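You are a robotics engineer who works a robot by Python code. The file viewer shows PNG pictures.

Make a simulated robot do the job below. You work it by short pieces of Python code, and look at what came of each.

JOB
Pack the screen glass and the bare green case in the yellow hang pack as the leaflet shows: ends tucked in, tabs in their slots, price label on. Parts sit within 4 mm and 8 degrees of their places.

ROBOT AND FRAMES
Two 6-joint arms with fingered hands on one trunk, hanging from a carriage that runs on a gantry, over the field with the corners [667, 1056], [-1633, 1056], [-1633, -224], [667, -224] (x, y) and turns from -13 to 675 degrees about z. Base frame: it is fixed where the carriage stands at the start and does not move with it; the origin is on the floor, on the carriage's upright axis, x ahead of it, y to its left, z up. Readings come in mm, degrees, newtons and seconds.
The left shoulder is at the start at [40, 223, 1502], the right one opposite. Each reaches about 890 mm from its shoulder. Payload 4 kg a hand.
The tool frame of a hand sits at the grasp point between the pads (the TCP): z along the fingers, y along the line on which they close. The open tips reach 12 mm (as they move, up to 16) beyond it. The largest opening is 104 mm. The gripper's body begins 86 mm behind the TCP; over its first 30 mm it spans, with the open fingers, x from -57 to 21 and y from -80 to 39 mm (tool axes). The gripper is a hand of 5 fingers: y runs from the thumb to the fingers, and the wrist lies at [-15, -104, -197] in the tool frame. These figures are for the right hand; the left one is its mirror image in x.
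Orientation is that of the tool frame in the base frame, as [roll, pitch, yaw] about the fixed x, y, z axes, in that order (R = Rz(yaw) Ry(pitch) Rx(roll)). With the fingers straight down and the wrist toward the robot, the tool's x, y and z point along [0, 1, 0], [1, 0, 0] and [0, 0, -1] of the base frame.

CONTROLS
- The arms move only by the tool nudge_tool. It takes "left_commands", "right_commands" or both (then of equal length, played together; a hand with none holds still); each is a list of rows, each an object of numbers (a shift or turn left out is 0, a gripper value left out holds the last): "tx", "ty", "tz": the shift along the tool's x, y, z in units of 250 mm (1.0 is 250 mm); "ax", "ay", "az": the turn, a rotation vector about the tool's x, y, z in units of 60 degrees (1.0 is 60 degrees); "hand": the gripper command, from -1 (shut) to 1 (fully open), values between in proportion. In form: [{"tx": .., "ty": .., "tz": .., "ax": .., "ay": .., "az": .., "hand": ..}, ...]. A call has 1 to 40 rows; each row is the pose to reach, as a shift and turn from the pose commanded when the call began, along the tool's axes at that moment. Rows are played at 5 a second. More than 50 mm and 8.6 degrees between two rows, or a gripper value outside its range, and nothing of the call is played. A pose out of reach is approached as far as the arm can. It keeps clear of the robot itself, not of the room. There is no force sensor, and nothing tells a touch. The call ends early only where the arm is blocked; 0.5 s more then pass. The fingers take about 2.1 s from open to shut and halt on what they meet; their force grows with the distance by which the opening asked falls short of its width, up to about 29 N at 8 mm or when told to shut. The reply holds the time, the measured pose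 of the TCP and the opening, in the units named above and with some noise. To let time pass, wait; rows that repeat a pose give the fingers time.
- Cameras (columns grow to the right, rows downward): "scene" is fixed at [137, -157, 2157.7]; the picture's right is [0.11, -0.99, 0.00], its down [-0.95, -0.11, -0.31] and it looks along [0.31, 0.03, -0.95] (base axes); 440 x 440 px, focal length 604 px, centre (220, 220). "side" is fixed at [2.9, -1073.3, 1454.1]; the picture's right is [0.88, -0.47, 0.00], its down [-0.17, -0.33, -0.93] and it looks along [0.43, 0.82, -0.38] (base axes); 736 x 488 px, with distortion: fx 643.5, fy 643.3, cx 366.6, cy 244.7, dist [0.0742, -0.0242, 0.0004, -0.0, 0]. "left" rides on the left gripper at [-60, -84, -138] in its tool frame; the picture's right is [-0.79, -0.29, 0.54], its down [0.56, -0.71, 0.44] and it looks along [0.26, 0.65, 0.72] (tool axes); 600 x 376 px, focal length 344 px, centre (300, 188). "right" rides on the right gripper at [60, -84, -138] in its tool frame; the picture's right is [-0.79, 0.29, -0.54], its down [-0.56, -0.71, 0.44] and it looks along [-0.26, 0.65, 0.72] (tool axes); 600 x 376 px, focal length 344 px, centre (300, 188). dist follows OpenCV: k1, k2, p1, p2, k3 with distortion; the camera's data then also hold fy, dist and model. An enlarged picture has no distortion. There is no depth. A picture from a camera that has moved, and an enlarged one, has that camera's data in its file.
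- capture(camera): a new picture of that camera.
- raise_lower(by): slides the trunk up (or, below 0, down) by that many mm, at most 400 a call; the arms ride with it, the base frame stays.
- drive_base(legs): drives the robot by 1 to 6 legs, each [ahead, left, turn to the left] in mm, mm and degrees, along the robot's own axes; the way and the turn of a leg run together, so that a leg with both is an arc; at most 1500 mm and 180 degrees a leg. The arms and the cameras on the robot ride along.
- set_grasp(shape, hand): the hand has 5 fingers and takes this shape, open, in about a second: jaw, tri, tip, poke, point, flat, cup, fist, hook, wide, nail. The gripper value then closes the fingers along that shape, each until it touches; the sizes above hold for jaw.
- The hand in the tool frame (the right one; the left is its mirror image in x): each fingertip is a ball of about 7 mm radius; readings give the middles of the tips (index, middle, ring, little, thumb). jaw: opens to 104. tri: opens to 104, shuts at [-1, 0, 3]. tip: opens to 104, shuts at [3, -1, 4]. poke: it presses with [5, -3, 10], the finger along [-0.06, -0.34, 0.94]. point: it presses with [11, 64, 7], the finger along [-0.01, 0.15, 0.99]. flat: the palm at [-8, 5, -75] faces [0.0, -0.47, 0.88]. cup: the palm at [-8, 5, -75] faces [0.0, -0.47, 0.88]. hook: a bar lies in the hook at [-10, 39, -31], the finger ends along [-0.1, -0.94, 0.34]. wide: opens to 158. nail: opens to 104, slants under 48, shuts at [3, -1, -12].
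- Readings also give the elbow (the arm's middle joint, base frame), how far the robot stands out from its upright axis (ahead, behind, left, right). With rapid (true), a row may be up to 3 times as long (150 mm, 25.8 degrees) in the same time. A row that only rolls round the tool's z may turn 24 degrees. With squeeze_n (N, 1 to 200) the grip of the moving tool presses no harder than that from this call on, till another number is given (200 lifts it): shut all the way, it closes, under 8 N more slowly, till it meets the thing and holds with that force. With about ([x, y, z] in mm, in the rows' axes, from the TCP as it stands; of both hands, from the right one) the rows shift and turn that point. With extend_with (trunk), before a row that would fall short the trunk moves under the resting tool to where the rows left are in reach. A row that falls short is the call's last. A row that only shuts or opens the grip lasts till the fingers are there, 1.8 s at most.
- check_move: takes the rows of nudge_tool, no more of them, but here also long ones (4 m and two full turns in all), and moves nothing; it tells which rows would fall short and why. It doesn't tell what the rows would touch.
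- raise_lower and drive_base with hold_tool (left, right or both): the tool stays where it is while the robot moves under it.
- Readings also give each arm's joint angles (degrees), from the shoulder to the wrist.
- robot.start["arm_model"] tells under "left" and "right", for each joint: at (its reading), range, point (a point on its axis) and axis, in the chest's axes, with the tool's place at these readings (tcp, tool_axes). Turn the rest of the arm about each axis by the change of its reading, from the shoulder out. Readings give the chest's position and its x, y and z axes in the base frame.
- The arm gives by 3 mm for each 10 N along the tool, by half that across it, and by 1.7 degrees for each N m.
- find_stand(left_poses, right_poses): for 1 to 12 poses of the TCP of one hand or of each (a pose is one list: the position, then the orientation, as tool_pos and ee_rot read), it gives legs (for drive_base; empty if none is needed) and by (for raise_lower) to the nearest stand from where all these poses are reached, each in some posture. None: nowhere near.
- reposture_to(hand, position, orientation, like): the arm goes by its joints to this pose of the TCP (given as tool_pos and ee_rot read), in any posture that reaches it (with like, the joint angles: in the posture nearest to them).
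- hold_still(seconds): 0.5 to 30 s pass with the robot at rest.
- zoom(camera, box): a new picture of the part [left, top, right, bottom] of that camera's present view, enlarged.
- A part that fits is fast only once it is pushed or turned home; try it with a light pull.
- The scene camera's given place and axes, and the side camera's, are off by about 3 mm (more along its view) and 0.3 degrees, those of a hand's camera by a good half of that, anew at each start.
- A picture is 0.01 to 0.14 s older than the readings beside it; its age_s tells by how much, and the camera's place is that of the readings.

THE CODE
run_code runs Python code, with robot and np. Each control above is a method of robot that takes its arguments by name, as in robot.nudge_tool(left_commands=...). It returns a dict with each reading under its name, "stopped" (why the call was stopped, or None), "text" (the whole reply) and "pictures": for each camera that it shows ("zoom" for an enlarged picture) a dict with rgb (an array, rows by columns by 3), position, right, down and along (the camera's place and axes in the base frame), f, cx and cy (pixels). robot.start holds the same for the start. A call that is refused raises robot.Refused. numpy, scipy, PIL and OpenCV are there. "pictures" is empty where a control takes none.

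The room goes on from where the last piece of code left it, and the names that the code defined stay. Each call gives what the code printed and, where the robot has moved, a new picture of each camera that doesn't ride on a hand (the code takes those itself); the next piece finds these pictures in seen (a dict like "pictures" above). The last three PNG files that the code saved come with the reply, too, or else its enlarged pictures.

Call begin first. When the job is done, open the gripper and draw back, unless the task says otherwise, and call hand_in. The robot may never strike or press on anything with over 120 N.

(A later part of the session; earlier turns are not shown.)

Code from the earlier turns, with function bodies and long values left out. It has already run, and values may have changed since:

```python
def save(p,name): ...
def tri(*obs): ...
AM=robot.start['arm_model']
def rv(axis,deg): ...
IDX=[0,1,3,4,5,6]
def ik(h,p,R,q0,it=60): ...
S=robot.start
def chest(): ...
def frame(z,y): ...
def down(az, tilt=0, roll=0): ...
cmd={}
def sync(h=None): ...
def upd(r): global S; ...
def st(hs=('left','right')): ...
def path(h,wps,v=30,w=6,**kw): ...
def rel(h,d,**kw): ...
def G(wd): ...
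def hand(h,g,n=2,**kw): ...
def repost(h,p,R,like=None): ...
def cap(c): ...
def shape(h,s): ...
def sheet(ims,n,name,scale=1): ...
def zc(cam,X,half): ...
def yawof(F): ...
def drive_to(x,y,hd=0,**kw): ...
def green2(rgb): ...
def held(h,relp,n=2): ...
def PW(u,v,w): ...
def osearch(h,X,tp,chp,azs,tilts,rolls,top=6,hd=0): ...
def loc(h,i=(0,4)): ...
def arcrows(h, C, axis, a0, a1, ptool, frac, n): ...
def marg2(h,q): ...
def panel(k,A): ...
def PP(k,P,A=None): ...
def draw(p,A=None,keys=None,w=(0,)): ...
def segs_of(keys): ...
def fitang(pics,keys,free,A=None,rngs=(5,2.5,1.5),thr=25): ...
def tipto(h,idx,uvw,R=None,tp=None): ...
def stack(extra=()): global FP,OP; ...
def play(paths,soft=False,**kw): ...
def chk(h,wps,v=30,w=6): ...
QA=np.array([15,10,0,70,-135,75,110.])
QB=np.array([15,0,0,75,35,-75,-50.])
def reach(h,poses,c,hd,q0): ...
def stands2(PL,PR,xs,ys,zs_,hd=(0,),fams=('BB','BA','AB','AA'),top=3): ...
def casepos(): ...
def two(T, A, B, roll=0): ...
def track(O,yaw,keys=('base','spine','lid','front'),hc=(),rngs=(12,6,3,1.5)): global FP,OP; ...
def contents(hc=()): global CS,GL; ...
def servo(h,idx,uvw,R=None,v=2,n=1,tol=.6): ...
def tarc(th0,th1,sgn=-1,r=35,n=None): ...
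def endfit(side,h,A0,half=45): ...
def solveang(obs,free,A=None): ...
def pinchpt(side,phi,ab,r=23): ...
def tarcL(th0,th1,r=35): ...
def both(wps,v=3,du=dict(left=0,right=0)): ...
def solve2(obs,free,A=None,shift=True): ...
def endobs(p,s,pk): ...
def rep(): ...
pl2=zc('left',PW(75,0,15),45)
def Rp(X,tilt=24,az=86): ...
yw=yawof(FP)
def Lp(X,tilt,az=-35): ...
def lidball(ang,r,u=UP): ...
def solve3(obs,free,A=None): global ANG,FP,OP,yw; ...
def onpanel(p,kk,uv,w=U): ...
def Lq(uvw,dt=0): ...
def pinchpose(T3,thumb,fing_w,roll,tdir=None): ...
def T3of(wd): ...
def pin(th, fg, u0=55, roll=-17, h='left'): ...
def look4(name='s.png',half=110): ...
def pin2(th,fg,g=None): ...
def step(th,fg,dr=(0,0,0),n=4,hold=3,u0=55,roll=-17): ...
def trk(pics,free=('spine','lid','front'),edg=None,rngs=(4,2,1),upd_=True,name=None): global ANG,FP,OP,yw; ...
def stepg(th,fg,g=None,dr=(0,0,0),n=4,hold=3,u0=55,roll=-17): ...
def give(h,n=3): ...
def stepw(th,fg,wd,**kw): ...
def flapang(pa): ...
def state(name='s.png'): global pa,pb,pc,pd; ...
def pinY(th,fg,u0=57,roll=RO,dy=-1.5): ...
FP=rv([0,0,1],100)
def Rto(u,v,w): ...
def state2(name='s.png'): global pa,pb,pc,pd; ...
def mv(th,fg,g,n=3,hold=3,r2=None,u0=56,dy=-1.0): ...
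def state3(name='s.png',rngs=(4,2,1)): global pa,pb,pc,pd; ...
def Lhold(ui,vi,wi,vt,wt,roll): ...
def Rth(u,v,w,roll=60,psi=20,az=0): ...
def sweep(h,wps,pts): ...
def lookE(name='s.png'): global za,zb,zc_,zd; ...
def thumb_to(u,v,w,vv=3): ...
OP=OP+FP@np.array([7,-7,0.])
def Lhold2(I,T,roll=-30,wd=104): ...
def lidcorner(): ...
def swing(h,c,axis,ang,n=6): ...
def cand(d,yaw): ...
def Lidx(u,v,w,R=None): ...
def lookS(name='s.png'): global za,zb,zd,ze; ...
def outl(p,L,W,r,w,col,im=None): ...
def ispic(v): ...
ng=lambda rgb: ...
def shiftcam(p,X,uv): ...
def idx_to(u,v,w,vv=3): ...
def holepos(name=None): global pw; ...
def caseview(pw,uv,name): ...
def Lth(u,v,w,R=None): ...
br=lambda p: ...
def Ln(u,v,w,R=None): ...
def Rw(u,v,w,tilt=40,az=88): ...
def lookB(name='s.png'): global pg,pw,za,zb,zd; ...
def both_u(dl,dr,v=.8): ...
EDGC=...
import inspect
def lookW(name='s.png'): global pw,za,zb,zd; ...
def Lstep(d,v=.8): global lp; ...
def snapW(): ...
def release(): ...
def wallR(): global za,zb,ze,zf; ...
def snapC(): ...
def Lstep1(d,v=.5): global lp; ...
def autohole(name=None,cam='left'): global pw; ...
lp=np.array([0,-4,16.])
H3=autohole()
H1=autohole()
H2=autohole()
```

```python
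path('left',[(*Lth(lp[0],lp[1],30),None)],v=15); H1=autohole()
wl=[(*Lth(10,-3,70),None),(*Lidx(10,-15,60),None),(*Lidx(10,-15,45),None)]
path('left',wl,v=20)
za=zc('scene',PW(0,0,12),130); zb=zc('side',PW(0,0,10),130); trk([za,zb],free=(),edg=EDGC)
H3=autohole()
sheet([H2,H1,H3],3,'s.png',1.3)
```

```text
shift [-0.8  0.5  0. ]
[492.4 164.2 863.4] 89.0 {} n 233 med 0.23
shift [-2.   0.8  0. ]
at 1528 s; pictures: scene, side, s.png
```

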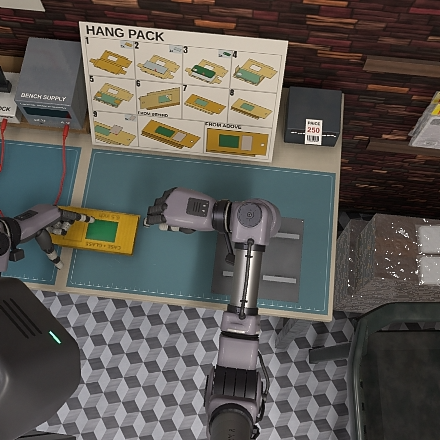

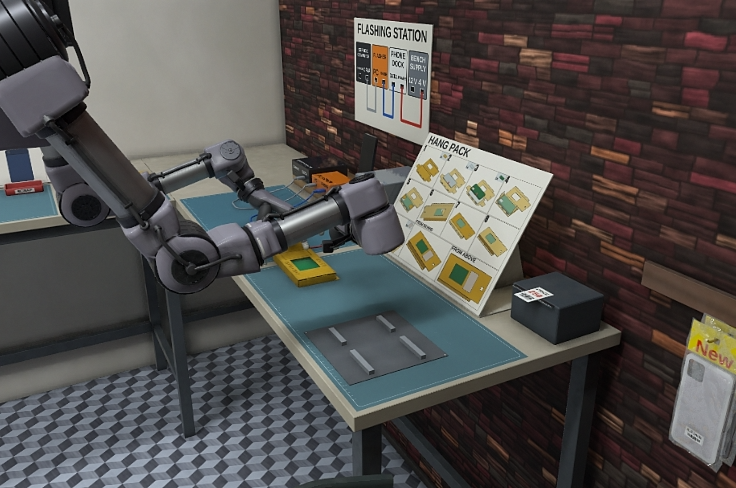

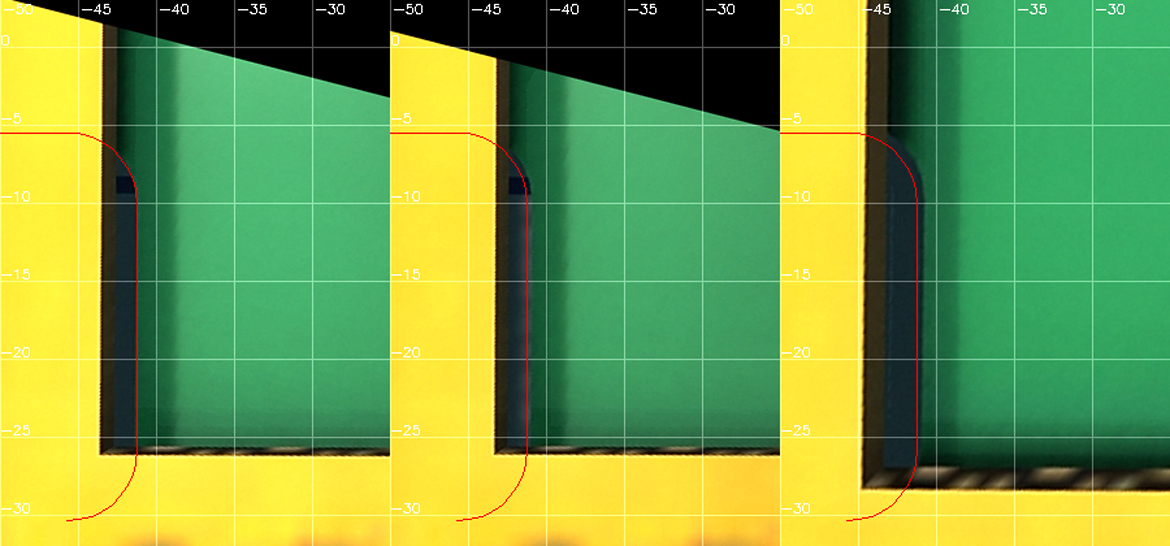

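```python
path('left',[(*Lidx(30,-15,130),None)],v=25)
la=zc('scene',np.array([775,-295,927.]),60); lb=zc('side',np.array([775,-295,927.]),60)
z1=robot.zoom(camera='scene',box=[200,112,280,168])['pictures']['zoom']; z2=robot.zoom(camera='scene',box=[88,108,148,156])['pictures']['zoom']
sheet([la['rgb'],lb['rgb'],z1['rgb'],z2['rgb']],2,'s.png',1.2)
```

```text
at 1529 s; pictures: scene, side, s.png
```

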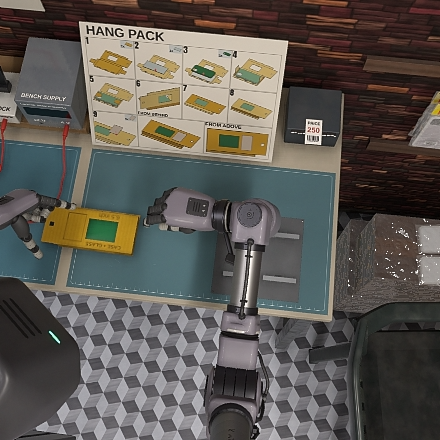

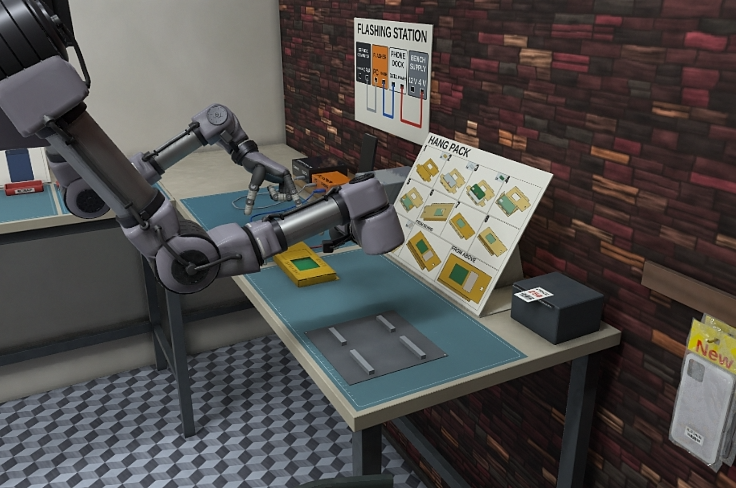

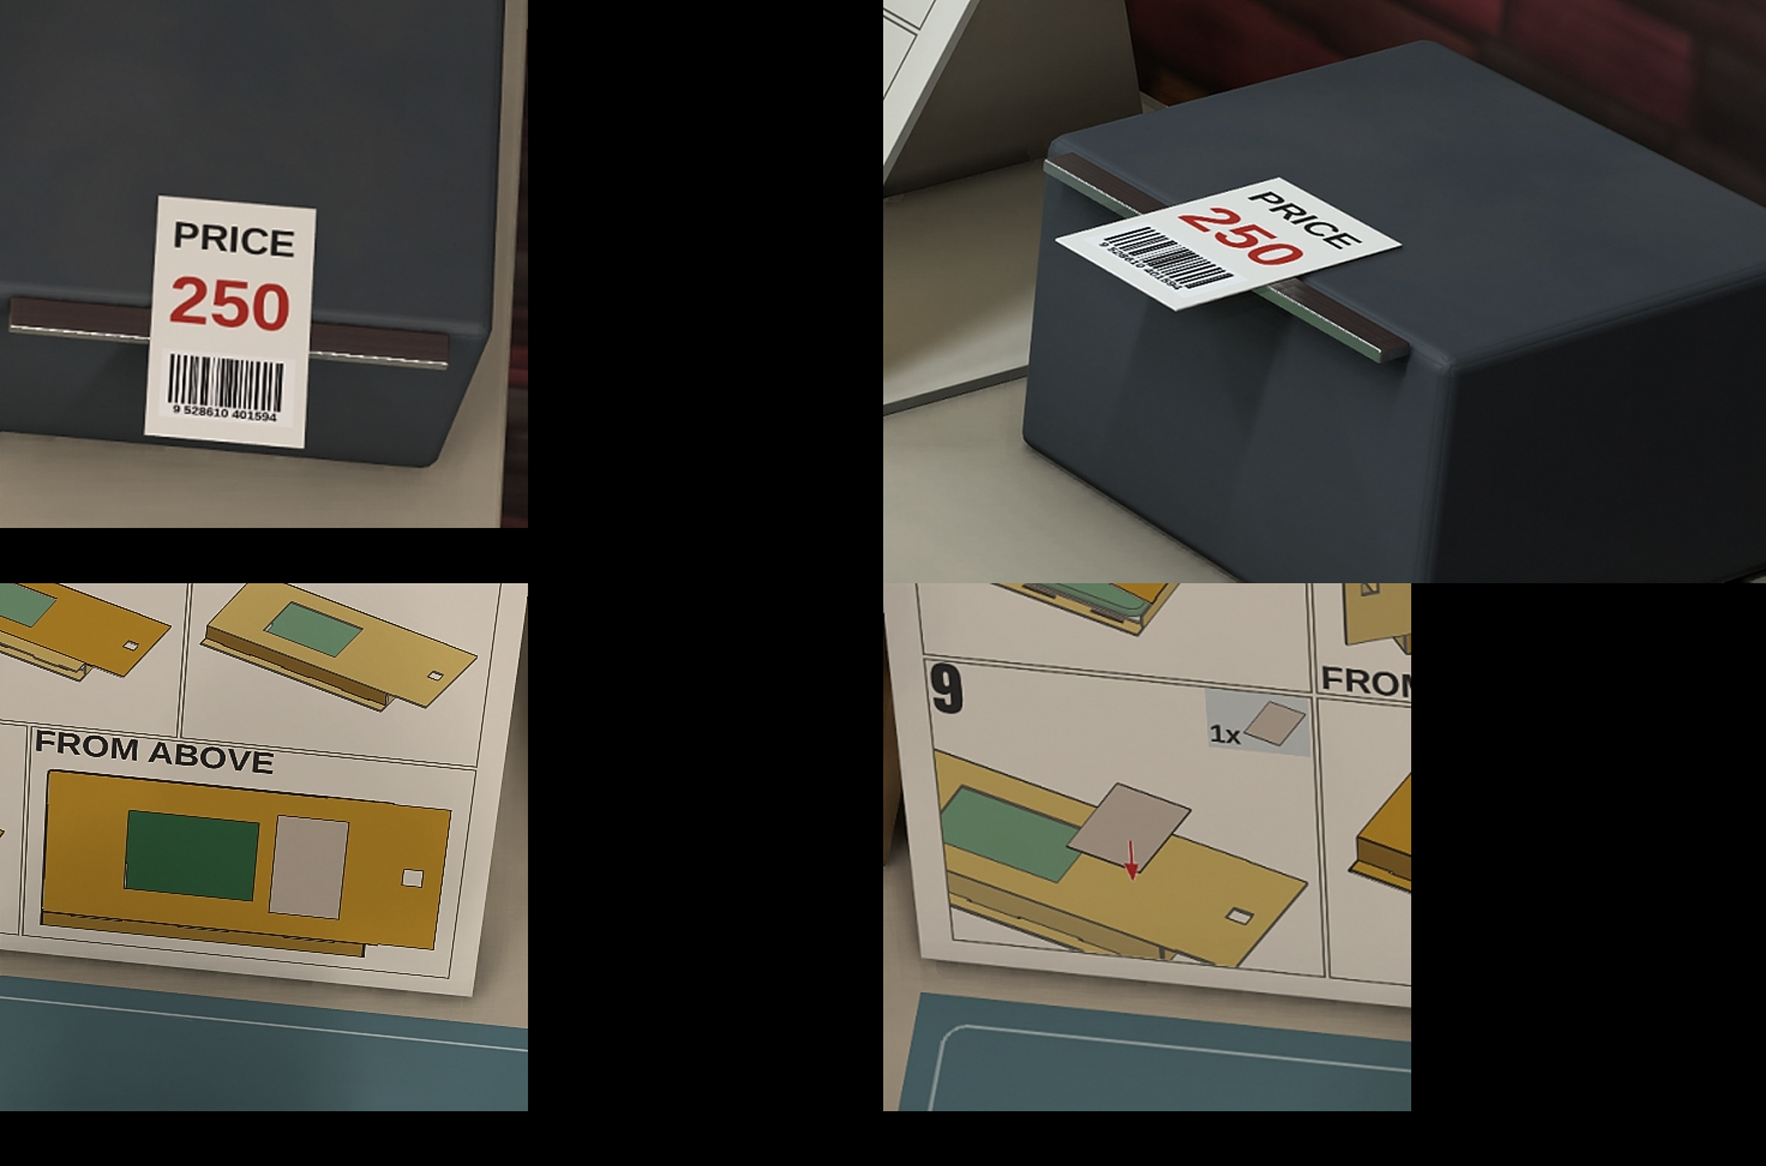

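```python
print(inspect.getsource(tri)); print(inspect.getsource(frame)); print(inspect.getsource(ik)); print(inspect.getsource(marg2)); print(QA,QB,IDX)
ca=np.array([[158.5,195.5],[316.5,209],[304,448],[144.5,435]])/1.2
cb=(np.array([[1279,178],[1402,244.5],[1177,310],[1056,241]])-[883.2,0])/1.2
LB=np.array([tri((la,*a),(lb,*b)) for a,b in zip(ca,cb)]); print(LB)
print([np.linalg.norm(LB[i]-LB[(i+1)%4]).round(1) for i in range(4)])
for h in('left','right'): print(h,[j['range'] for j in robot.start['arm_model'][h]['joints']] if 'joints' in robot.start['arm_model'][h] else robot.start['arm_model'][h])
```

```text
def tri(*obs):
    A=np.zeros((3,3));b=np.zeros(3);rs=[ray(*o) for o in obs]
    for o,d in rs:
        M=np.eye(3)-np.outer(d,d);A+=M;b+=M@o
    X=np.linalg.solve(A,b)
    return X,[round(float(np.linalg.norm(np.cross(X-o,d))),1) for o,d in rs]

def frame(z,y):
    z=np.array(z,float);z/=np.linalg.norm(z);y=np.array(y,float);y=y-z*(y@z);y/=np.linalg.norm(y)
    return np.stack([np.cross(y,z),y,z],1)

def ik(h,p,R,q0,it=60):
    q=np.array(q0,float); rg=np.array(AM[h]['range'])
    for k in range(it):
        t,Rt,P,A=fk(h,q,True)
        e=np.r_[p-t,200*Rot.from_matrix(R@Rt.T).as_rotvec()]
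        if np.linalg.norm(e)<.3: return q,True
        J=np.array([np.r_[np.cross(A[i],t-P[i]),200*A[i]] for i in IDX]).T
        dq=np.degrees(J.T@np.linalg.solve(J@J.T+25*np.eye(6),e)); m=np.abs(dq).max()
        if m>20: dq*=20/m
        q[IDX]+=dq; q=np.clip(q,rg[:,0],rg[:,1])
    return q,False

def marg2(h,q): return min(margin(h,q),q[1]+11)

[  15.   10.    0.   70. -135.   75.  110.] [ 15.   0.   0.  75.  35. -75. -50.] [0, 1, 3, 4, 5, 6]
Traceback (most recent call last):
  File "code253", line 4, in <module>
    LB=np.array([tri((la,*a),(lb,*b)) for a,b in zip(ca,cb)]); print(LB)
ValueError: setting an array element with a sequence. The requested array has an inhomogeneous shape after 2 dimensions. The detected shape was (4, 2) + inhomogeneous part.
at 1529 s; pictures: none, as the robot has not moved
```

```python
T_=[tri((la,*a),(lb,*b)) for a,b in zip(ca,cb)]; LB=np.array([t[0] for t in T_]); print(LB,[t[1] for t in T_])
print([np.linalg.norm(LB[i]-LB[(i+1)%4]).round(1) for i in range(4)])
print(AM['right']['range'],AM['left']['range'])
def palmup(az,pitch=0,roll=0):
    a=np.radians(az); R=frame([np.cos(a),np.sin(a),0],[0,0,-1]); return R@rv([1,0,0],-pitch)@rv([0,0,1],roll)
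print(palmup(0,30).round(2))
rng=np.random.default_rng(0)
def sols(h,p,R,c,hd=0,n=40):
    C=rv([0,0,1],hd); rg=np.array(AM[h]['range']); out=[]
    for k in range(n):
        q0=rng.uniform(rg[:,0],rg[:,1]); q0[0]=20;q0[1]=5;q0[2]=0;q0[3]=70
        q,ok=ik(h,C.T@(np.array(p)-c),C.T@R,q0,80)
        if ok and not any(np.abs(q-o).max()<3 for o in out): out.append(q)
    return [(round(marg2(h,q)),q.round().astype(int).tolist()) for q in out]
for c in ([0,-40,1400],[60,-40,1400],[60,-40,1330],[120,-40,1400]):
    print(c,sols('right',[745,-292,927],palmup(0),np.array(c,float),n=15))
```

```text
[[ 783.49 -268.7   939.51]
 [ 783.82 -304.71  939.86]
 [ 724.3  -305.68  939.27]
 [ 723.69 -269.79  938.9 ]] [[0.1, 0.1], [0.1, 0.1], [0.0, 0.0], [0.0, 0.0]]
[np.float64(36.0), np.float64(59.5), np.float64(35.9), np.float64(59.8)]
[[-66.0, 170.0], [-23.0, 147.0], [0.0, 0.0], [2.0, 144.0], [-164.0, 164.0], [-115.0, 115.0], [-172.0, 172.0]] [[-66.0, 170.0], [-23.0, 147.0], [0.0, 0.0], [2.0, 144.0], [-164.0, 164.0], [-115.0, 115.0], [-172.0, 172.0]]
[[ 0.   -0.5   0.87]
 [-1.    0.    0.  ]
 [ 0.   -0.87 -0.5 ]]
[0, -40, 1400] [(2, [33, 7, 0, 42, -162, 22, -14]), (1, [33, -5, 0, 43, -11, -23, -171])]
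[60, -40, 1400] []
[60, -40, 1330] []
[120, -40, 1400] []
at 1529 s; pictures: none, as the robot has not moved
```

```python
import time
t0=time.time()
for h,sg in(('right',1),('left',-1)):
  for az in (-90,-60,-30,0,30,60,90,120):
    for pitch in (0,32):
        R=palmup(az,pitch); wr=R@np.array([-15*sg,-104,-197]); 
        p=np.array([470,-230*sg,1040.])-wr
        print(h,az,pitch,sols(h,p,R,np.array([0,0,1400.]),n=8))
print(time.time()-t0)
```

```text
right -90 0 [(17, [14, 6, 0, 84, 133, 94, 83]), (8, [16, -3, 0, 64, -57, -85, -81])]
right -90 32 [(5, [16, -6, 0, 69, -27, -85, -86])]
right -60 0 [(8, [16, -3, 0, 64, -57, -61, -99])]
right -60 32 [(5, [16, -6, 0, 69, -25, -75, -114])]
right -30 0 [(6, [16, -5, 0, 65, -45, -40, -126])]
right -30 32 [(4, [16, -7, 0, 70, -18, -68, -145])]
right 0 0 []
right 0 32 []
right 30 0 [(5, [15, -6, 0, 80, 24, -50, 141]), (17, [16, 6, 0, 65, -133, 41, -55])]
right 30 32 [(4, [16, 8, 0, 70, -160, 68, -36]), (4, [15, -7, 0, 75, 4, -72, 150])]
right 60 0 [(16, [16, 5, 0, 64, -122, 62, -82]), (6, [14, -5, 0, 83, 42, -71, 116])]
right 60 32 [(11, [16, 8, 0, 69, -153, 75, -66]), (4, [15, -7, 0, 77, 11, -81, 120])]
right 90 0 [(16, [16, 5, 0, 64, -122, 85, -100]), (7, [14, -4, 0, 84, 49, -95, 97])]
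right 90 32 [(4, [15, -7, 0, 78, 15, -92, 92]), (12, [16, 8, 0, 68, -152, 86, -95])]
right 120 0 [(6, [16, 6, 0, 64, -129, 109, -119])]
right 120 32 [(9, [16, 8, 0, 69, -155, 96, -123]), (4, [15, -7, 0, 77, 12, -102, 64])]
left -90 0 [(16, [16, 5, 0, 64, -122, 85, -100]), (7, [14, -4, 0, 84, 49, -95, 97])]
left -90 32 [(4, [15, -7, 0, 78, 14, -92, 92])]
left -60 0 [(16, [16, 5, 0, 64, -122, 61, -82]), (6, [14, -5, 0, 83, 42, -71, 116])]
left -60 32 [(4, [15, -7, 0, 77, 11, -81, 120]), (11, [16, 8, 0, 69, -153, 75, -66])]
left -30 0 [(5, [15, -6, 0, 80, 24, -50, 141]), (17, [16, 6, 0, 65, -132, 40, -55])]
left -30 32 [(4, [16, 8, 0, 70, -160, 68, -36]), (4, [15, -7, 0, 75, 4, -72, 150])]
left 0 0 []
left 0 32 []
left 30 0 [(6, [16, -5, 0, 65, -45, -40, -126])]
left 30 32 [(4, [16, -7, 0, 70, -18, -69, -145])]
left 60 0 [(18, [14, 7, 0, 83, 140, 71, 64]), (8, [16, -3, 0, 64, -57, -61, -99])]
left 60 32 [(5, [16, -6, 0, 69, -25, -75, -114])]
left 90 0 [(8, [16, -3, 0, 64, -57, -85, -81])]
left 90 32 [(5, [16, -6, 0, 69, -27, -86, -86])]
left 120 0 [(7, [16, -4, 0, 65, -50, -108, -62])]
left 120 32 [(5, [16, -6, 0, 69, -24, -96, -58])]
31.001750707626343
at 1529 s; pictures: none, as the robot has not moved
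```

```python
c0=PW(0,-.7,14); c1=np.array([490,80,c0[2]])
def turnposes(n=6,tilt=0):
    return [(c0+(c1-c0)*min(1,k/n*1.5),down(yw-90-89*k/n,tilt)) for k in range(n+1)]
PL=turnposes()
res=[]
for cx in (-30,30,90):
  for cy in (-120,-80,-40):
    for cz in (1400,1460,1520):
        m,q=reach('left',PL,np.array([cx,cy,cz]),0,QB); m2,q2=reach('left',PL[:1],np.array([cx,cy,cz]),0,QB); res.append((round(m,1),cx,cy,cz,q2.round().tolist(),q.round().tolist()))
res.sort(reverse=True)
for r in res[:8]: print(r)
st()
```

```text
(np.float64(13.9), 30, -120, 1400, [-4.0, 3.0, 0.0, 103.0, 3.0, -62.0, -0.0], [15.0, 5.0, 0.0, 87.0, 42.0, -100.0, -83.0])
(np.float64(13.8), 90, -120, 1460, [-13.0, 3.0, 0.0, 101.0, 3.0, -51.0, -1.0], [5.0, 5.0, 0.0, 89.0, 42.0, -93.0, -88.0])
(np.float64(13.7), 90, -120, 1400, [-14.0, 3.0, 0.0, 112.0, 3.0, -61.0, 0.0], [5.0, 6.0, 0.0, 100.0, 44.0, -101.0, -80.0])
(np.float64(13.4), 30, -120, 1460, [-3.0, 2.0, 0.0, 91.0, 3.0, -51.0, -1.0], [16.0, 4.0, 0.0, 74.0, 41.0, -91.0, -91.0])
(np.float64(13.4), -30, -120, 1400, [6.0, 2.0, 0.0, 92.0, 3.0, -61.0, -1.0], [27.0, 4.0, 0.0, 70.0, 41.0, -96.0, -87.0])
(np.float64(13.3), 90, -120, 1520, [-11.0, 2.0, 0.0, 87.0, 3.0, -40.0, -2.0], [8.0, 4.0, 0.0, 74.0, 41.0, -84.0, -96.0])
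(np.float64(13.0), 30, -120, 1520, [-1.0, 2.0, 0.0, 78.0, 3.0, -40.0, -2.0], [21.0, 3.0, 0.0, 56.0, 41.0, -81.0, -99.0])
(np.float64(13.0), -30, -120, 1460, [7.0, 2.0, 0.0, 80.0, 3.0, -50.0, -2.0], [30.0, 3.0, 0.0, 54.0, 40.0, -86.0, -96.0])
left t 1529.1 p [454.7 225.  988.9] rpy [179.8  31.7  69.5] w 98.3 err [-3.67  0.45 -1.48] [ 0.09 -0.16  0.24] q [  8.  11.   0. 112.  46. -86.   4.]
right t 1529.1 p [490.   24.5 986.5] rpy [140.1  -0.2 177. ] w 22.3 err [-0.95 -0.94 -1.55] [-0.09  0.2   0.  ] q [ 24.  -0.   0.  81.  76. -91. -75.]
at 1529 s; pictures: none, as the robot has not moved
```

```python
upd(robot.raise_lower(by=56)); sync()
rel('right',[-20,-60,50],v=25)
rel('left',[0,30,30],v=25)
drive_to(0,-100,0)
shape('left','tri'); print(S['left_fingertips'],S['left_grip_width'])
R0=down(yw-90,0)
wl=[(c0+[0,0,110],R0,None),(c0+[0,0,40],R0,None)]
assert chk('left',wl)
path('left',wl,v=25); give('left')
za=zc('scene',PW(0,0,12),130); zb=zc('side',PW(0,0,20),110); pl=cap('left')
sheet([za['rgb'],zb['rgb'],pl['rgb']],3,'s.png',.85)
```

```text
base [-0.4, -106.6, -0.8] [-0.6, -102.3, 1440.5]
[[-11.4, 56.8, 4.1], [10.4, 52.3, 3.3], [26.2, -7.1, -56.3], [42.3, -10.3, -62.2], [0.3, -59.2, 2.6]] 93.9
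left margin 11.6 end q [  1.   1.   0.  98.   1. -62.  -0.]
left give uvw [ 1.8 -0.6  3.2] rot uvw [ 0.1  -0.23  0.11] tips [[-9.5, -58.1, 53.0], [11.5, -60.3, 52.8], [2.0, 57.9, 54.7]] w 97.3
at 1539 s; pictures: scene, side, s.png
```

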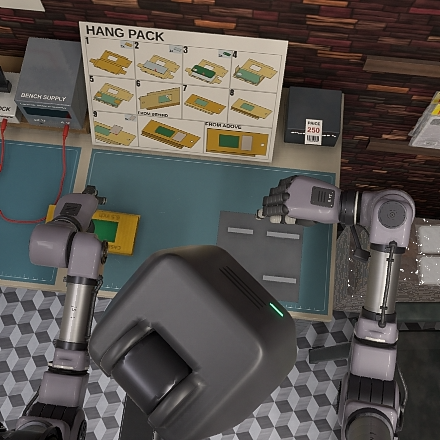

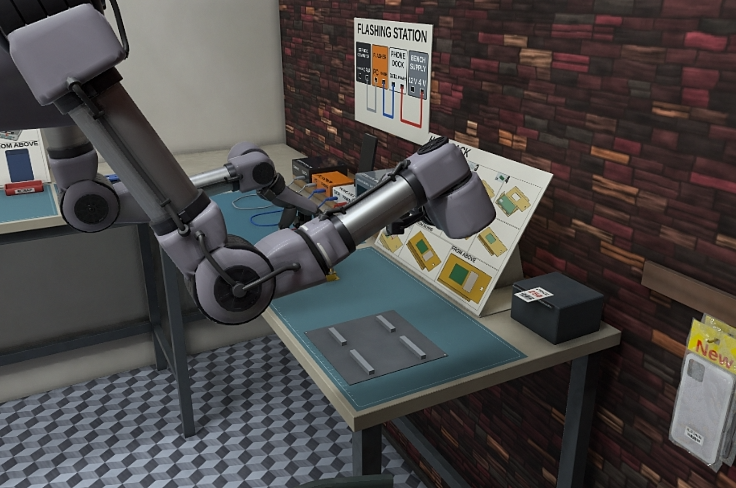

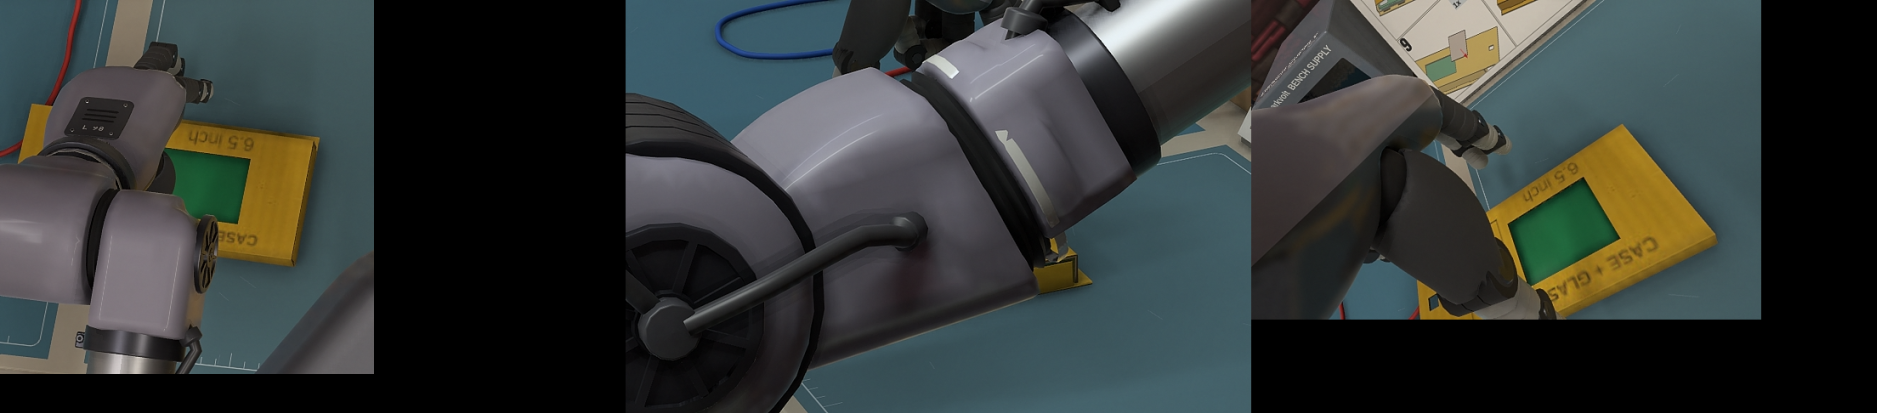

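```python
path('left',[(c0+[0,0,15],R0,None)],v=8); give('left')
path('left',[(c0+[0,0,0],R0,None)],v=3); give('left')
pl0=cap('left')
hand('left',G(94),3,squeeze_n=3); give('left')
hand('left',G(78),6,squeeze_n=3); give('left')
pl=cap('left'); zq=zc('left',PW(-10,-45,10),25); za=zc('scene',PW(0,0,12),130)
sheet([pl0['rgb'],pl['rgb'],br(zq),za['rgb']],2,'s.png')
```

```text
left give uvw [-0.4 -2.   2.8] rot uvw [ 0.1  -0.23  0.11] tips [[-11.7, -59.5, 27.6], [9.3, -61.7, 27.4], [-0.3, 56.5, 29.3]] w 97.3
left give uvw [ 0.6 -0.3  2. ] rot uvw [ 0.1  -0.27  0.11] tips [[-10.7, -57.9, 11.7], [10.3, -60.0, 11.5], [0.8, 58.2, 13.5]] w 97.3
left give uvw [ 0.6 -0.4  2. ] rot uvw [ 0.1  -0.3   0.11] tips [[-10.1, -55.3, 12.3], [11.0, -54.8, 11.4], [0.4, 54.0, 13.8]] w 93.9
left give uvw [ 0.1 -0.9  2.4] rot uvw [ 0.1  -0.3   0.04] tips [[-9.6, -50.0, 12.6], [9.7, -50.8, 12.5], [0.1, 48.9, 12.9]] w 83.2
at 1554 s; pictures: scene, side, s.png
```

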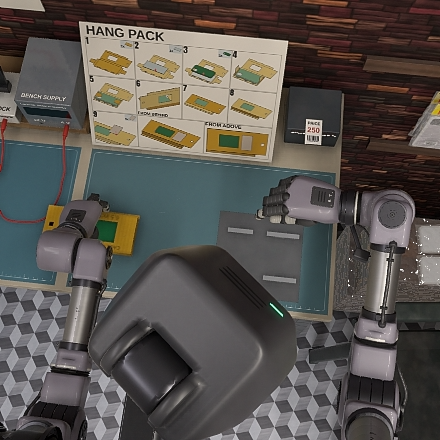

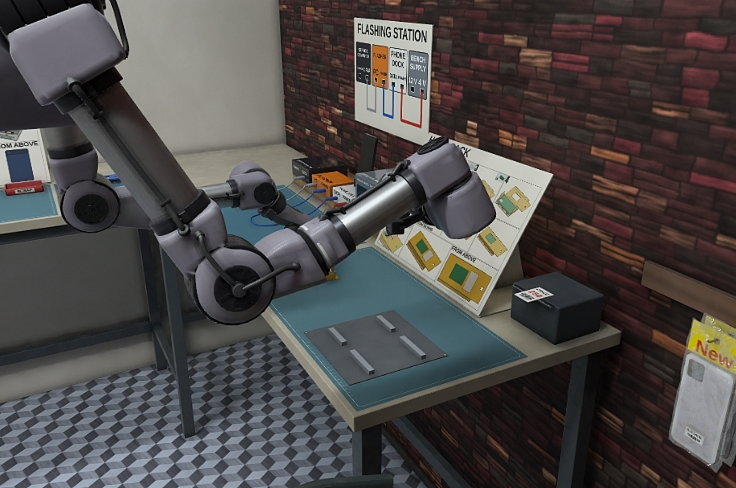

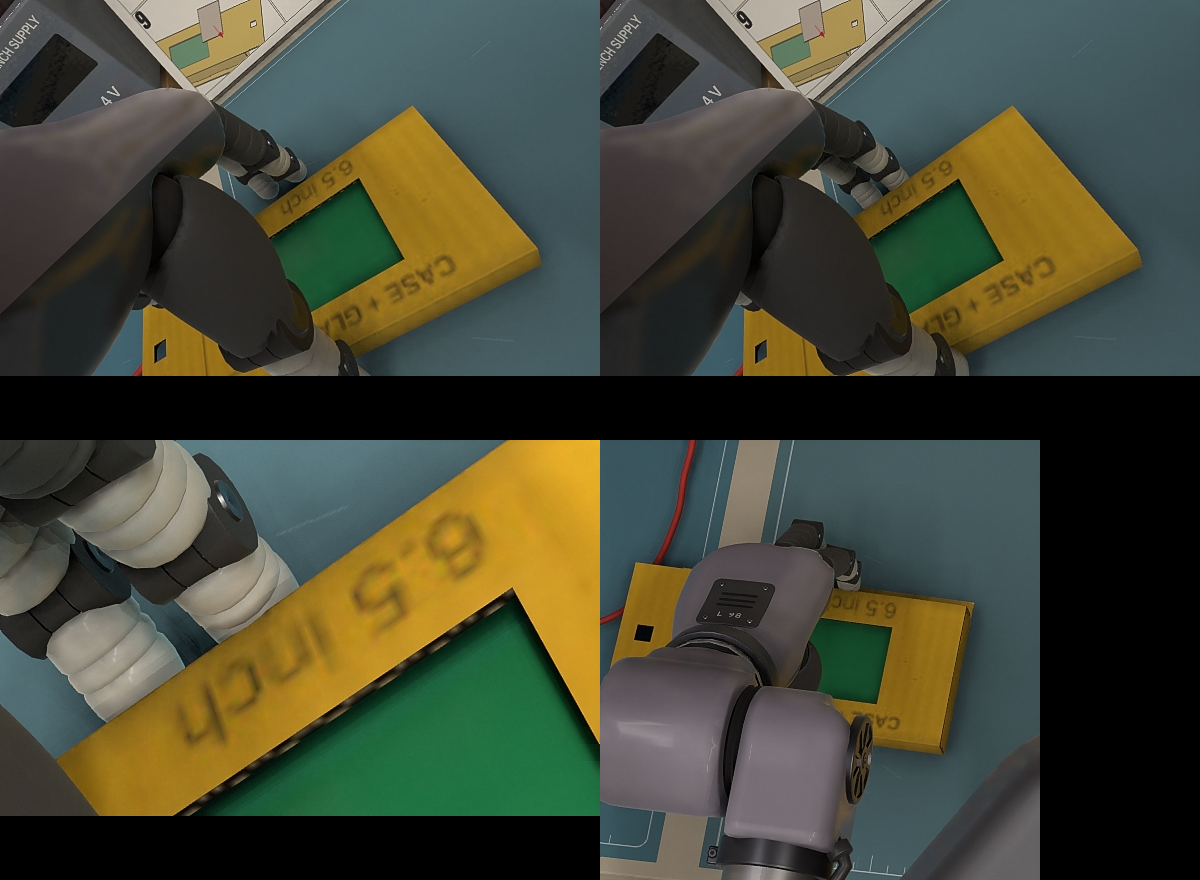

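```python
yw0=yw; OP0=OP.copy(); FP0=FP.copy()
wl=[(c1,R0,None),(c1,down(yw0-90-40,0),None)]
assert chk('left',wl+[(c1,down(-90,0),None)])
path('left',wl[:1],v=5); path('left',wl[1:],v=5,w=2.5); st('left')
pl2=cap('left'); sheet([pl['rgb'],pl2['rgb']],2,'s.png')
```

```text
left margin -1.3 end q [ 21.   3.   0.  72.  39. -92. -89.]
Traceback (most recent call last):
  File "code259", line 3, in <module>
    assert chk('left',wl+[(c1,down(-90,0),None)])
           ~~~^^^^^^^^^^^^^^^^^^^^^^^^^^^^^^^^^^^
AssertionError
at 1554 s; pictures: none, as the robot has not moved
```

```python
wl=[(c0+(c1-c0)*.4,R0,None),(c1,down(yw0-90-40,0),None)]
assert chk('left',wl+[(c1,down(-90,0),None)])
path('left',wl[:1],v=5); path('left',wl[1:],v=5,w=2.5); st('left')
pl2=cap('left'); sheet([pl['rgb'],pl2['rgb']],2,'s.png')
```

```text
left margin 6.4 end q [ 21.   3.   0.  72.  39. -92. -89.]
left t 1559.1 p [491.2  81.4 879.4] rpy [-179.9   -0.2   49.1] w 83.7 err [1.2 1.4 2. ] [ 0.22 -0.06  0.11] q [  6.  -2.   0.  90.  23. -68. -44.]
at 1559 s; pictures: scene, side, s.png
```

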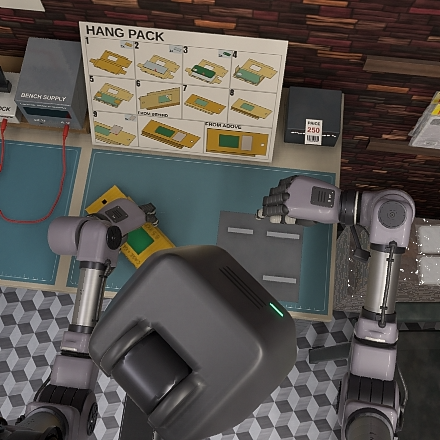

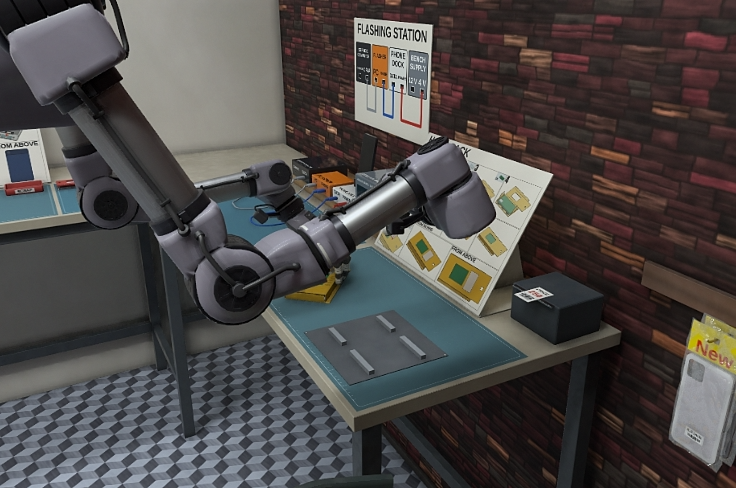

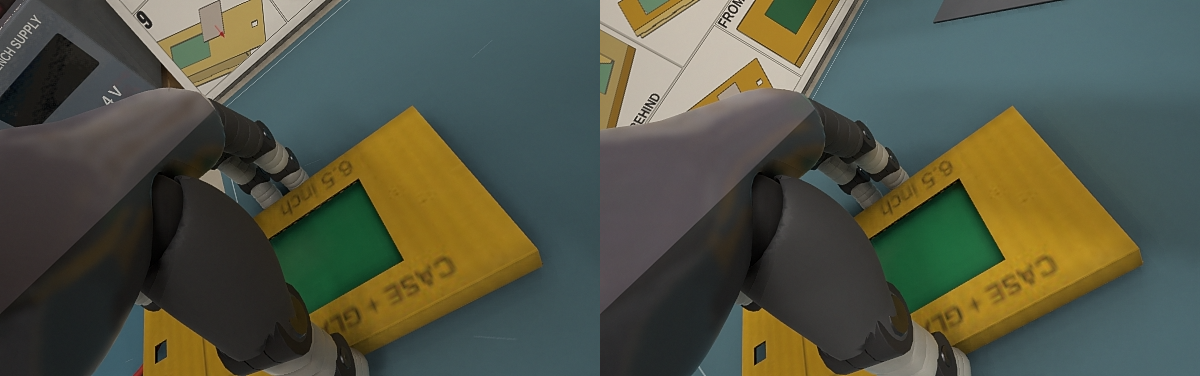

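```python
path('left',[(c1,down(-90,0),None)],v=5,w=2.5)
hand('left',G(94),5); hand('left',1,4); st('left')
rel('left',[0,0,25],v=6); rel('left',[0,40,90],v=20)
Rz_=rv([0,0,1],-90-(yw0-90)); FP=Rz_@FP0; OP=c1+Rz_@(OP0-c0); yw=yawof(FP); print(OP,yw)
pl=cap('left'); save(pl['rgb'],'s.png')
```

```text
left t 1566.9 p [490.8  81.3 879. ] rpy [180.    0.1   0.2] w 102.0 err [0.8 1.3 1.6] [-0.   0.1  0.2] q [ 21.   3.   0.  72.  40. -92. -88.]
[490.   80.7 863.4] 3.7603794796872e-15
at 1570 s; pictures: scene, side, s.png
```

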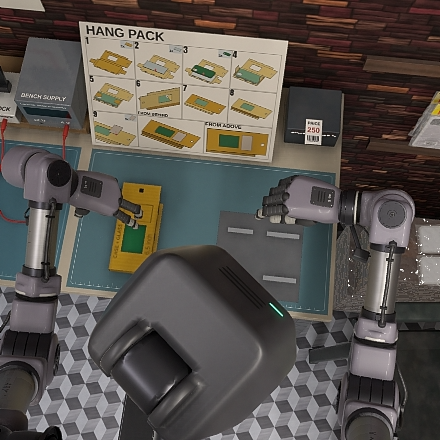

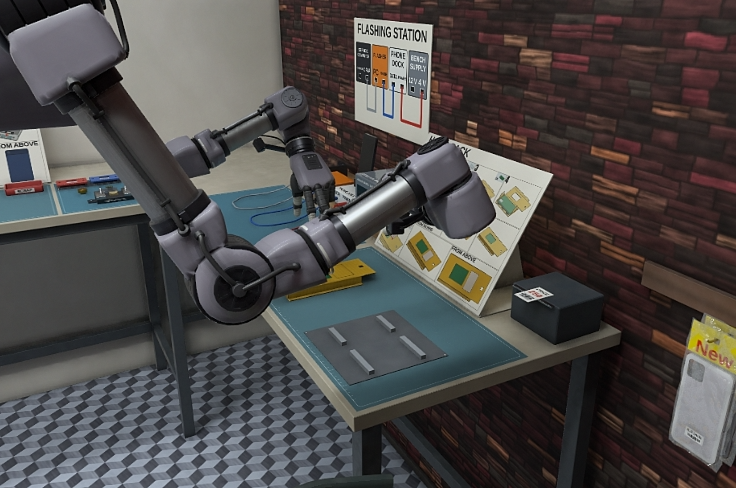

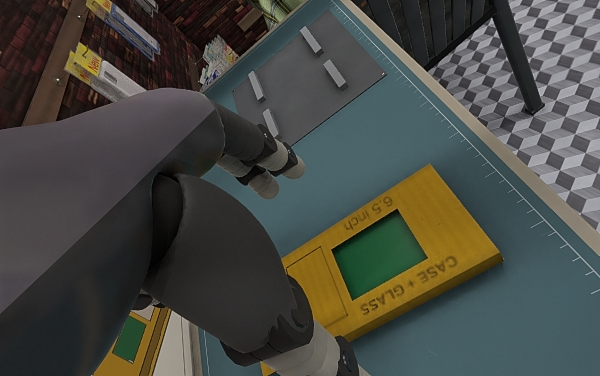

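```python
QU=np.array([16,6,0,65,-133,41,-55.]); QU2=np.array([16,8,0,68,-152,86,-95.])
pick=[(np.array([670,-288,939.]),palmup(1)),(np.array([735,-288,939.]),palmup(1)),(np.array([735,-288,990.]),palmup(1))]
res=[]
for cx in (-40,0,40,80):
  for cy in (0,60,120,180):
    for cz in (1340,1400,1460):
      for hd in (0,-11):
        m,q=reach('right',pick,np.array([cx,cy,cz]),hd,QU); m2,q2=reach('right',pick[:2],np.array([cx,cy,cz]),hd,QU); res.append((round(float(min(m,q2[3]-30)),1),cx,cy,cz,hd,q2.round().astype(int).tolist()))
res.sort(reverse=True)
for r in res[:10]: print(r)
print([r for r in res if r[4]==0][:4])
PR_=[(np.array([542,66,908.]),palmup(90,33)),(np.array([542,30,960.]),palmup(90,33))]
PL_=[(np.array([542,110,897.]),down(-90,35)),(np.array([542,90,897.]),down(-90,35)),(np.array([542,130,950.]),down(-90,35))]
res=[]
for cx in (-40,0,40,80):
  for cy in (30,60,90,120):
    for cz in (1340,1400,1460):
      for hd in (0,-11):
        c=np.array([cx,cy,cz]); m,q=reach('right',PR_,c,hd,QU2); m2,q2=reach('left',PL_,c,hd,QB); res.append((round(float(min(m,m2)),1),cx,cy,cz,hd,q2.round().astype(int).tolist(),q.round().astype(int).tolist()))
res.sort(reverse=True)
for r in res[:10]: print(r)
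print([r for r in res if r[4]==0][:4])
```

```text
(33.1, 80, 180, 1340, 0, [17, 34, 0, 63, -124, 34, -29])
(26.5, 80, 120, 1400, 0, [16, 26, 0, 59, -131, 28, -30])
(23.7, 80, 120, 1340, 0, [15, 30, 0, 72, -138, 37, -16])
(23.1, 40, 120, 1340, 0, [23, 27, 0, 62, -138, 36, -23])
(22.2, 80, 180, 1340, -11, [30, 20, 0, 52, -131, 38, -42])
(21.8, 40, 180, 1340, 0, [25, 31, 0, 52, -124, 34, -37])
(19.3, 80, 60, 1460, 0, [17, 17, 0, 49, -130, 19, -39])
(19.2, 80, 180, 1400, 0, [19, 29, 0, 49, -113, 27, -48])
(18.4, 0, 120, 1340, 0, [31, 23, 0, 48, -136, 33, -31])
(18.1, 80, 120, 1340, -11, [26, 15, 0, 62, -142, 40, -31])
[(33.1, 80, 180, 1340, 0, [17, 34, 0, 63, -124, 34, -29]), (26.5, 80, 120, 1400, 0, [16, 26, 0, 59, -131, 28, -30]), (23.7, 80, 120, 1340, 0, [15, 30, 0, 72, -138, 37, -16]), (23.1, 40, 120, 1340, 0, [23, 27, 0, 62, -138, 36, -23])]
(3.9, 40, 120, 1460, 0, [25, -4, 0, 61, 69, -87, -93], [18, 4, 0, 75, -156, 94, -90])
(3.9, -40, 120, 1340, 0, [38, -4, 0, 61, 69, -91, -80], [36, 4, 0, 70, -156, 105, -86])
(3.8, 0, 120, 1400, 0, [31, -4, 0, 63, 69, -90, -86], [27, 4, 0, 74, -156, 100, -87])
(3.3, 80, 120, 1460, 0, [17, -4, 0, 74, 68, -89, -89], [12, 5, 0, 85, -155, 96, -88])
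(2.8, 40, 120, 1400, 0, [22, -4, 0, 76, 68, -92, -81], [20, 5, 0, 84, -155, 103, -86])
(2.7, 0, 120, 1340, 0, [29, -4, 0, 76, 69, -94, -75], [29, 5, 0, 81, -154, 109, -84])
(1.7, 80, 120, 1400, 0, [15, -5, 0, 87, 67, -93, -79], [13, 5, 0, 93, -154, 106, -84])
(1.5, 40, 120, 1340, 0, [22, -5, 0, 88, 68, -96, -71], [23, 5, 0, 91, -153, 112, -81])
(1.2, -40, 90, 1340, 0, [38, 0, 0, 61, 72, -93, -81], [36, 0, 0, 70, -159, 105, -85])
(0.8, 0, 90, 1400, 0, [31, 0, 0, 63, 72, -91, -86], [27, 1, 0, 74, -159, 100, -86])
[(3.9, 40, 120, 1460, 0, [25, -4, 0, 61, 69, -87, -93], [18, 4, 0, 75, -156, 94, -90]), (3.9, -40, 120, 1340, 0, [38, -4, 0, 61, 69, -91, -80], [36, 4, 0, 70, -156, 105, -86]), (3.8, 0, 120, 1400, 0, [31, -4, 0, 63, 69, -90, -86], [27, 4, 0, 74, -156, 100, -87]), (3.3, 80, 120, 1460, 0, [17, -4, 0, 74, 68, -89, -89], [12, 5, 0, 85, -155, 96, -88])]
at 1570 s; pictures: none, as the robot has not moved
```

```python
wl=[(cmd['left'][0]+[-40,20,110],down(-90,30),None)]
assert chk('left',wl); path('left',wl,v=25)
drive_to(-70,130,0)
shape('right','tri')
c,C=chest(); p=np.array([520,-170,1130.]); q,ok=ik('right',C.T@(p-c),C.T@palmup(1),QU); print(q,ok)
r=repost('right',p,palmup(1),like=q); print(r['stopped']); st()
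print(S['right_fingertips'])
```

```text
left margin 8.8 end q [ 15.  36.   0.  99. 105. -93. -67.]
base [-70.2, 129.4, -0.6] [-72.6, 130.0, 1440.6]
[   8.02   26.42    0.    107.95 -157.57   61.31    7.33] True
None
left t 1579.7 p [ 376.5  376.  1104.1] rpy [150.2   0.    0.4] w 102.0 err [ 0.2 -0.6 -0.7] [0. 0. 0.] q [ 15.  37.   0. 100. 105. -92. -67.]
right t 1579.7 p [ 519.9 -168.9 1129.5] rpy [-89.9   0.2 -89.1] w 95.8 err [-0.1  1.1 -0.5] [ 0.2 -0.1 -0.1] q [   8.   26.    0.  108. -158.   61.    8.]
[[10.5, 57.2, 3.8], [-10.7, 59.6, 3.6], [-26.2, -7.1, -56.3], [-42.2, -10.5, -61.9], [0.5, -59.5, 0.9]]
at 1580 s; pictures: scene, side
```

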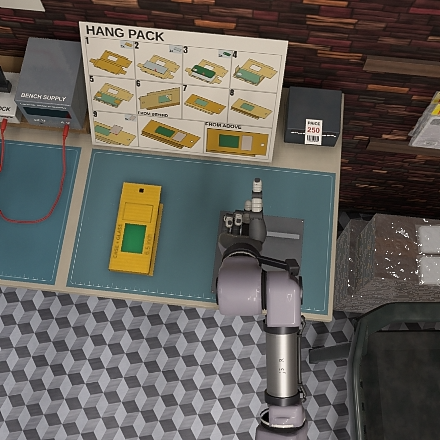

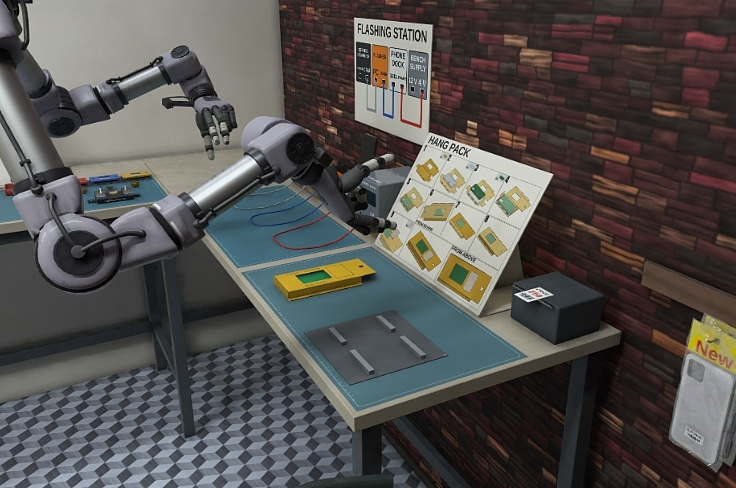

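```python
za=zc('scene',PW(15,0,12),125); zb=zc('side',PW(15,0,10),115)
trk([za,zb],free=(),edg=EDGC); trk([za,zb],free=(),edg=EDGC)
zt=zc('side',PW(0,-45,5),60); zu=zc('side',PW(83,-40,8),14)
hand('right',G(24),8,squeeze_n=8); T24=np.array(S['right_fingertips']); print(T24,S['right_grip_width'])
zh=zc('side',cmd['right'][0]+[-30,0,0],70)
hand('right',-1,8,squeeze_n=8); T0=np.array(S['right_fingertips']); print(T0,S['right_grip_width'])
zi=zc('side',cmd['right'][0]+[-30,0,0],70)
sheet([br(zt),br(zu),br(zh),br(zi)],2,'s.png'); sheet([za['rgb'],zb['rgb']],2,'t.png')
```

```text
[491.5  83.5 863.4] 0.1 {} n 233 med 0.16
[491.5  83.5 863.4] 0.1 {} n 233 med 0.16
[[  7.3  18.    4.1]
 [-10.   19.1   4.4]
 [-26.1  -7.3 -55.3]
 [-42.2 -10.5 -61.9]
 [  0.3 -20.5   2.4]] 25.8
[[  6.    4.2   4.2]
 [-10.    0.5   3.9]
 [-26.5  -5.3 -66.5]
 [-42.4  -6.9 -70.3]
 [  0.5  -5.1   1.7]] 0.2
at 1589 s; pictures: scene, side, s.png, t.png
```

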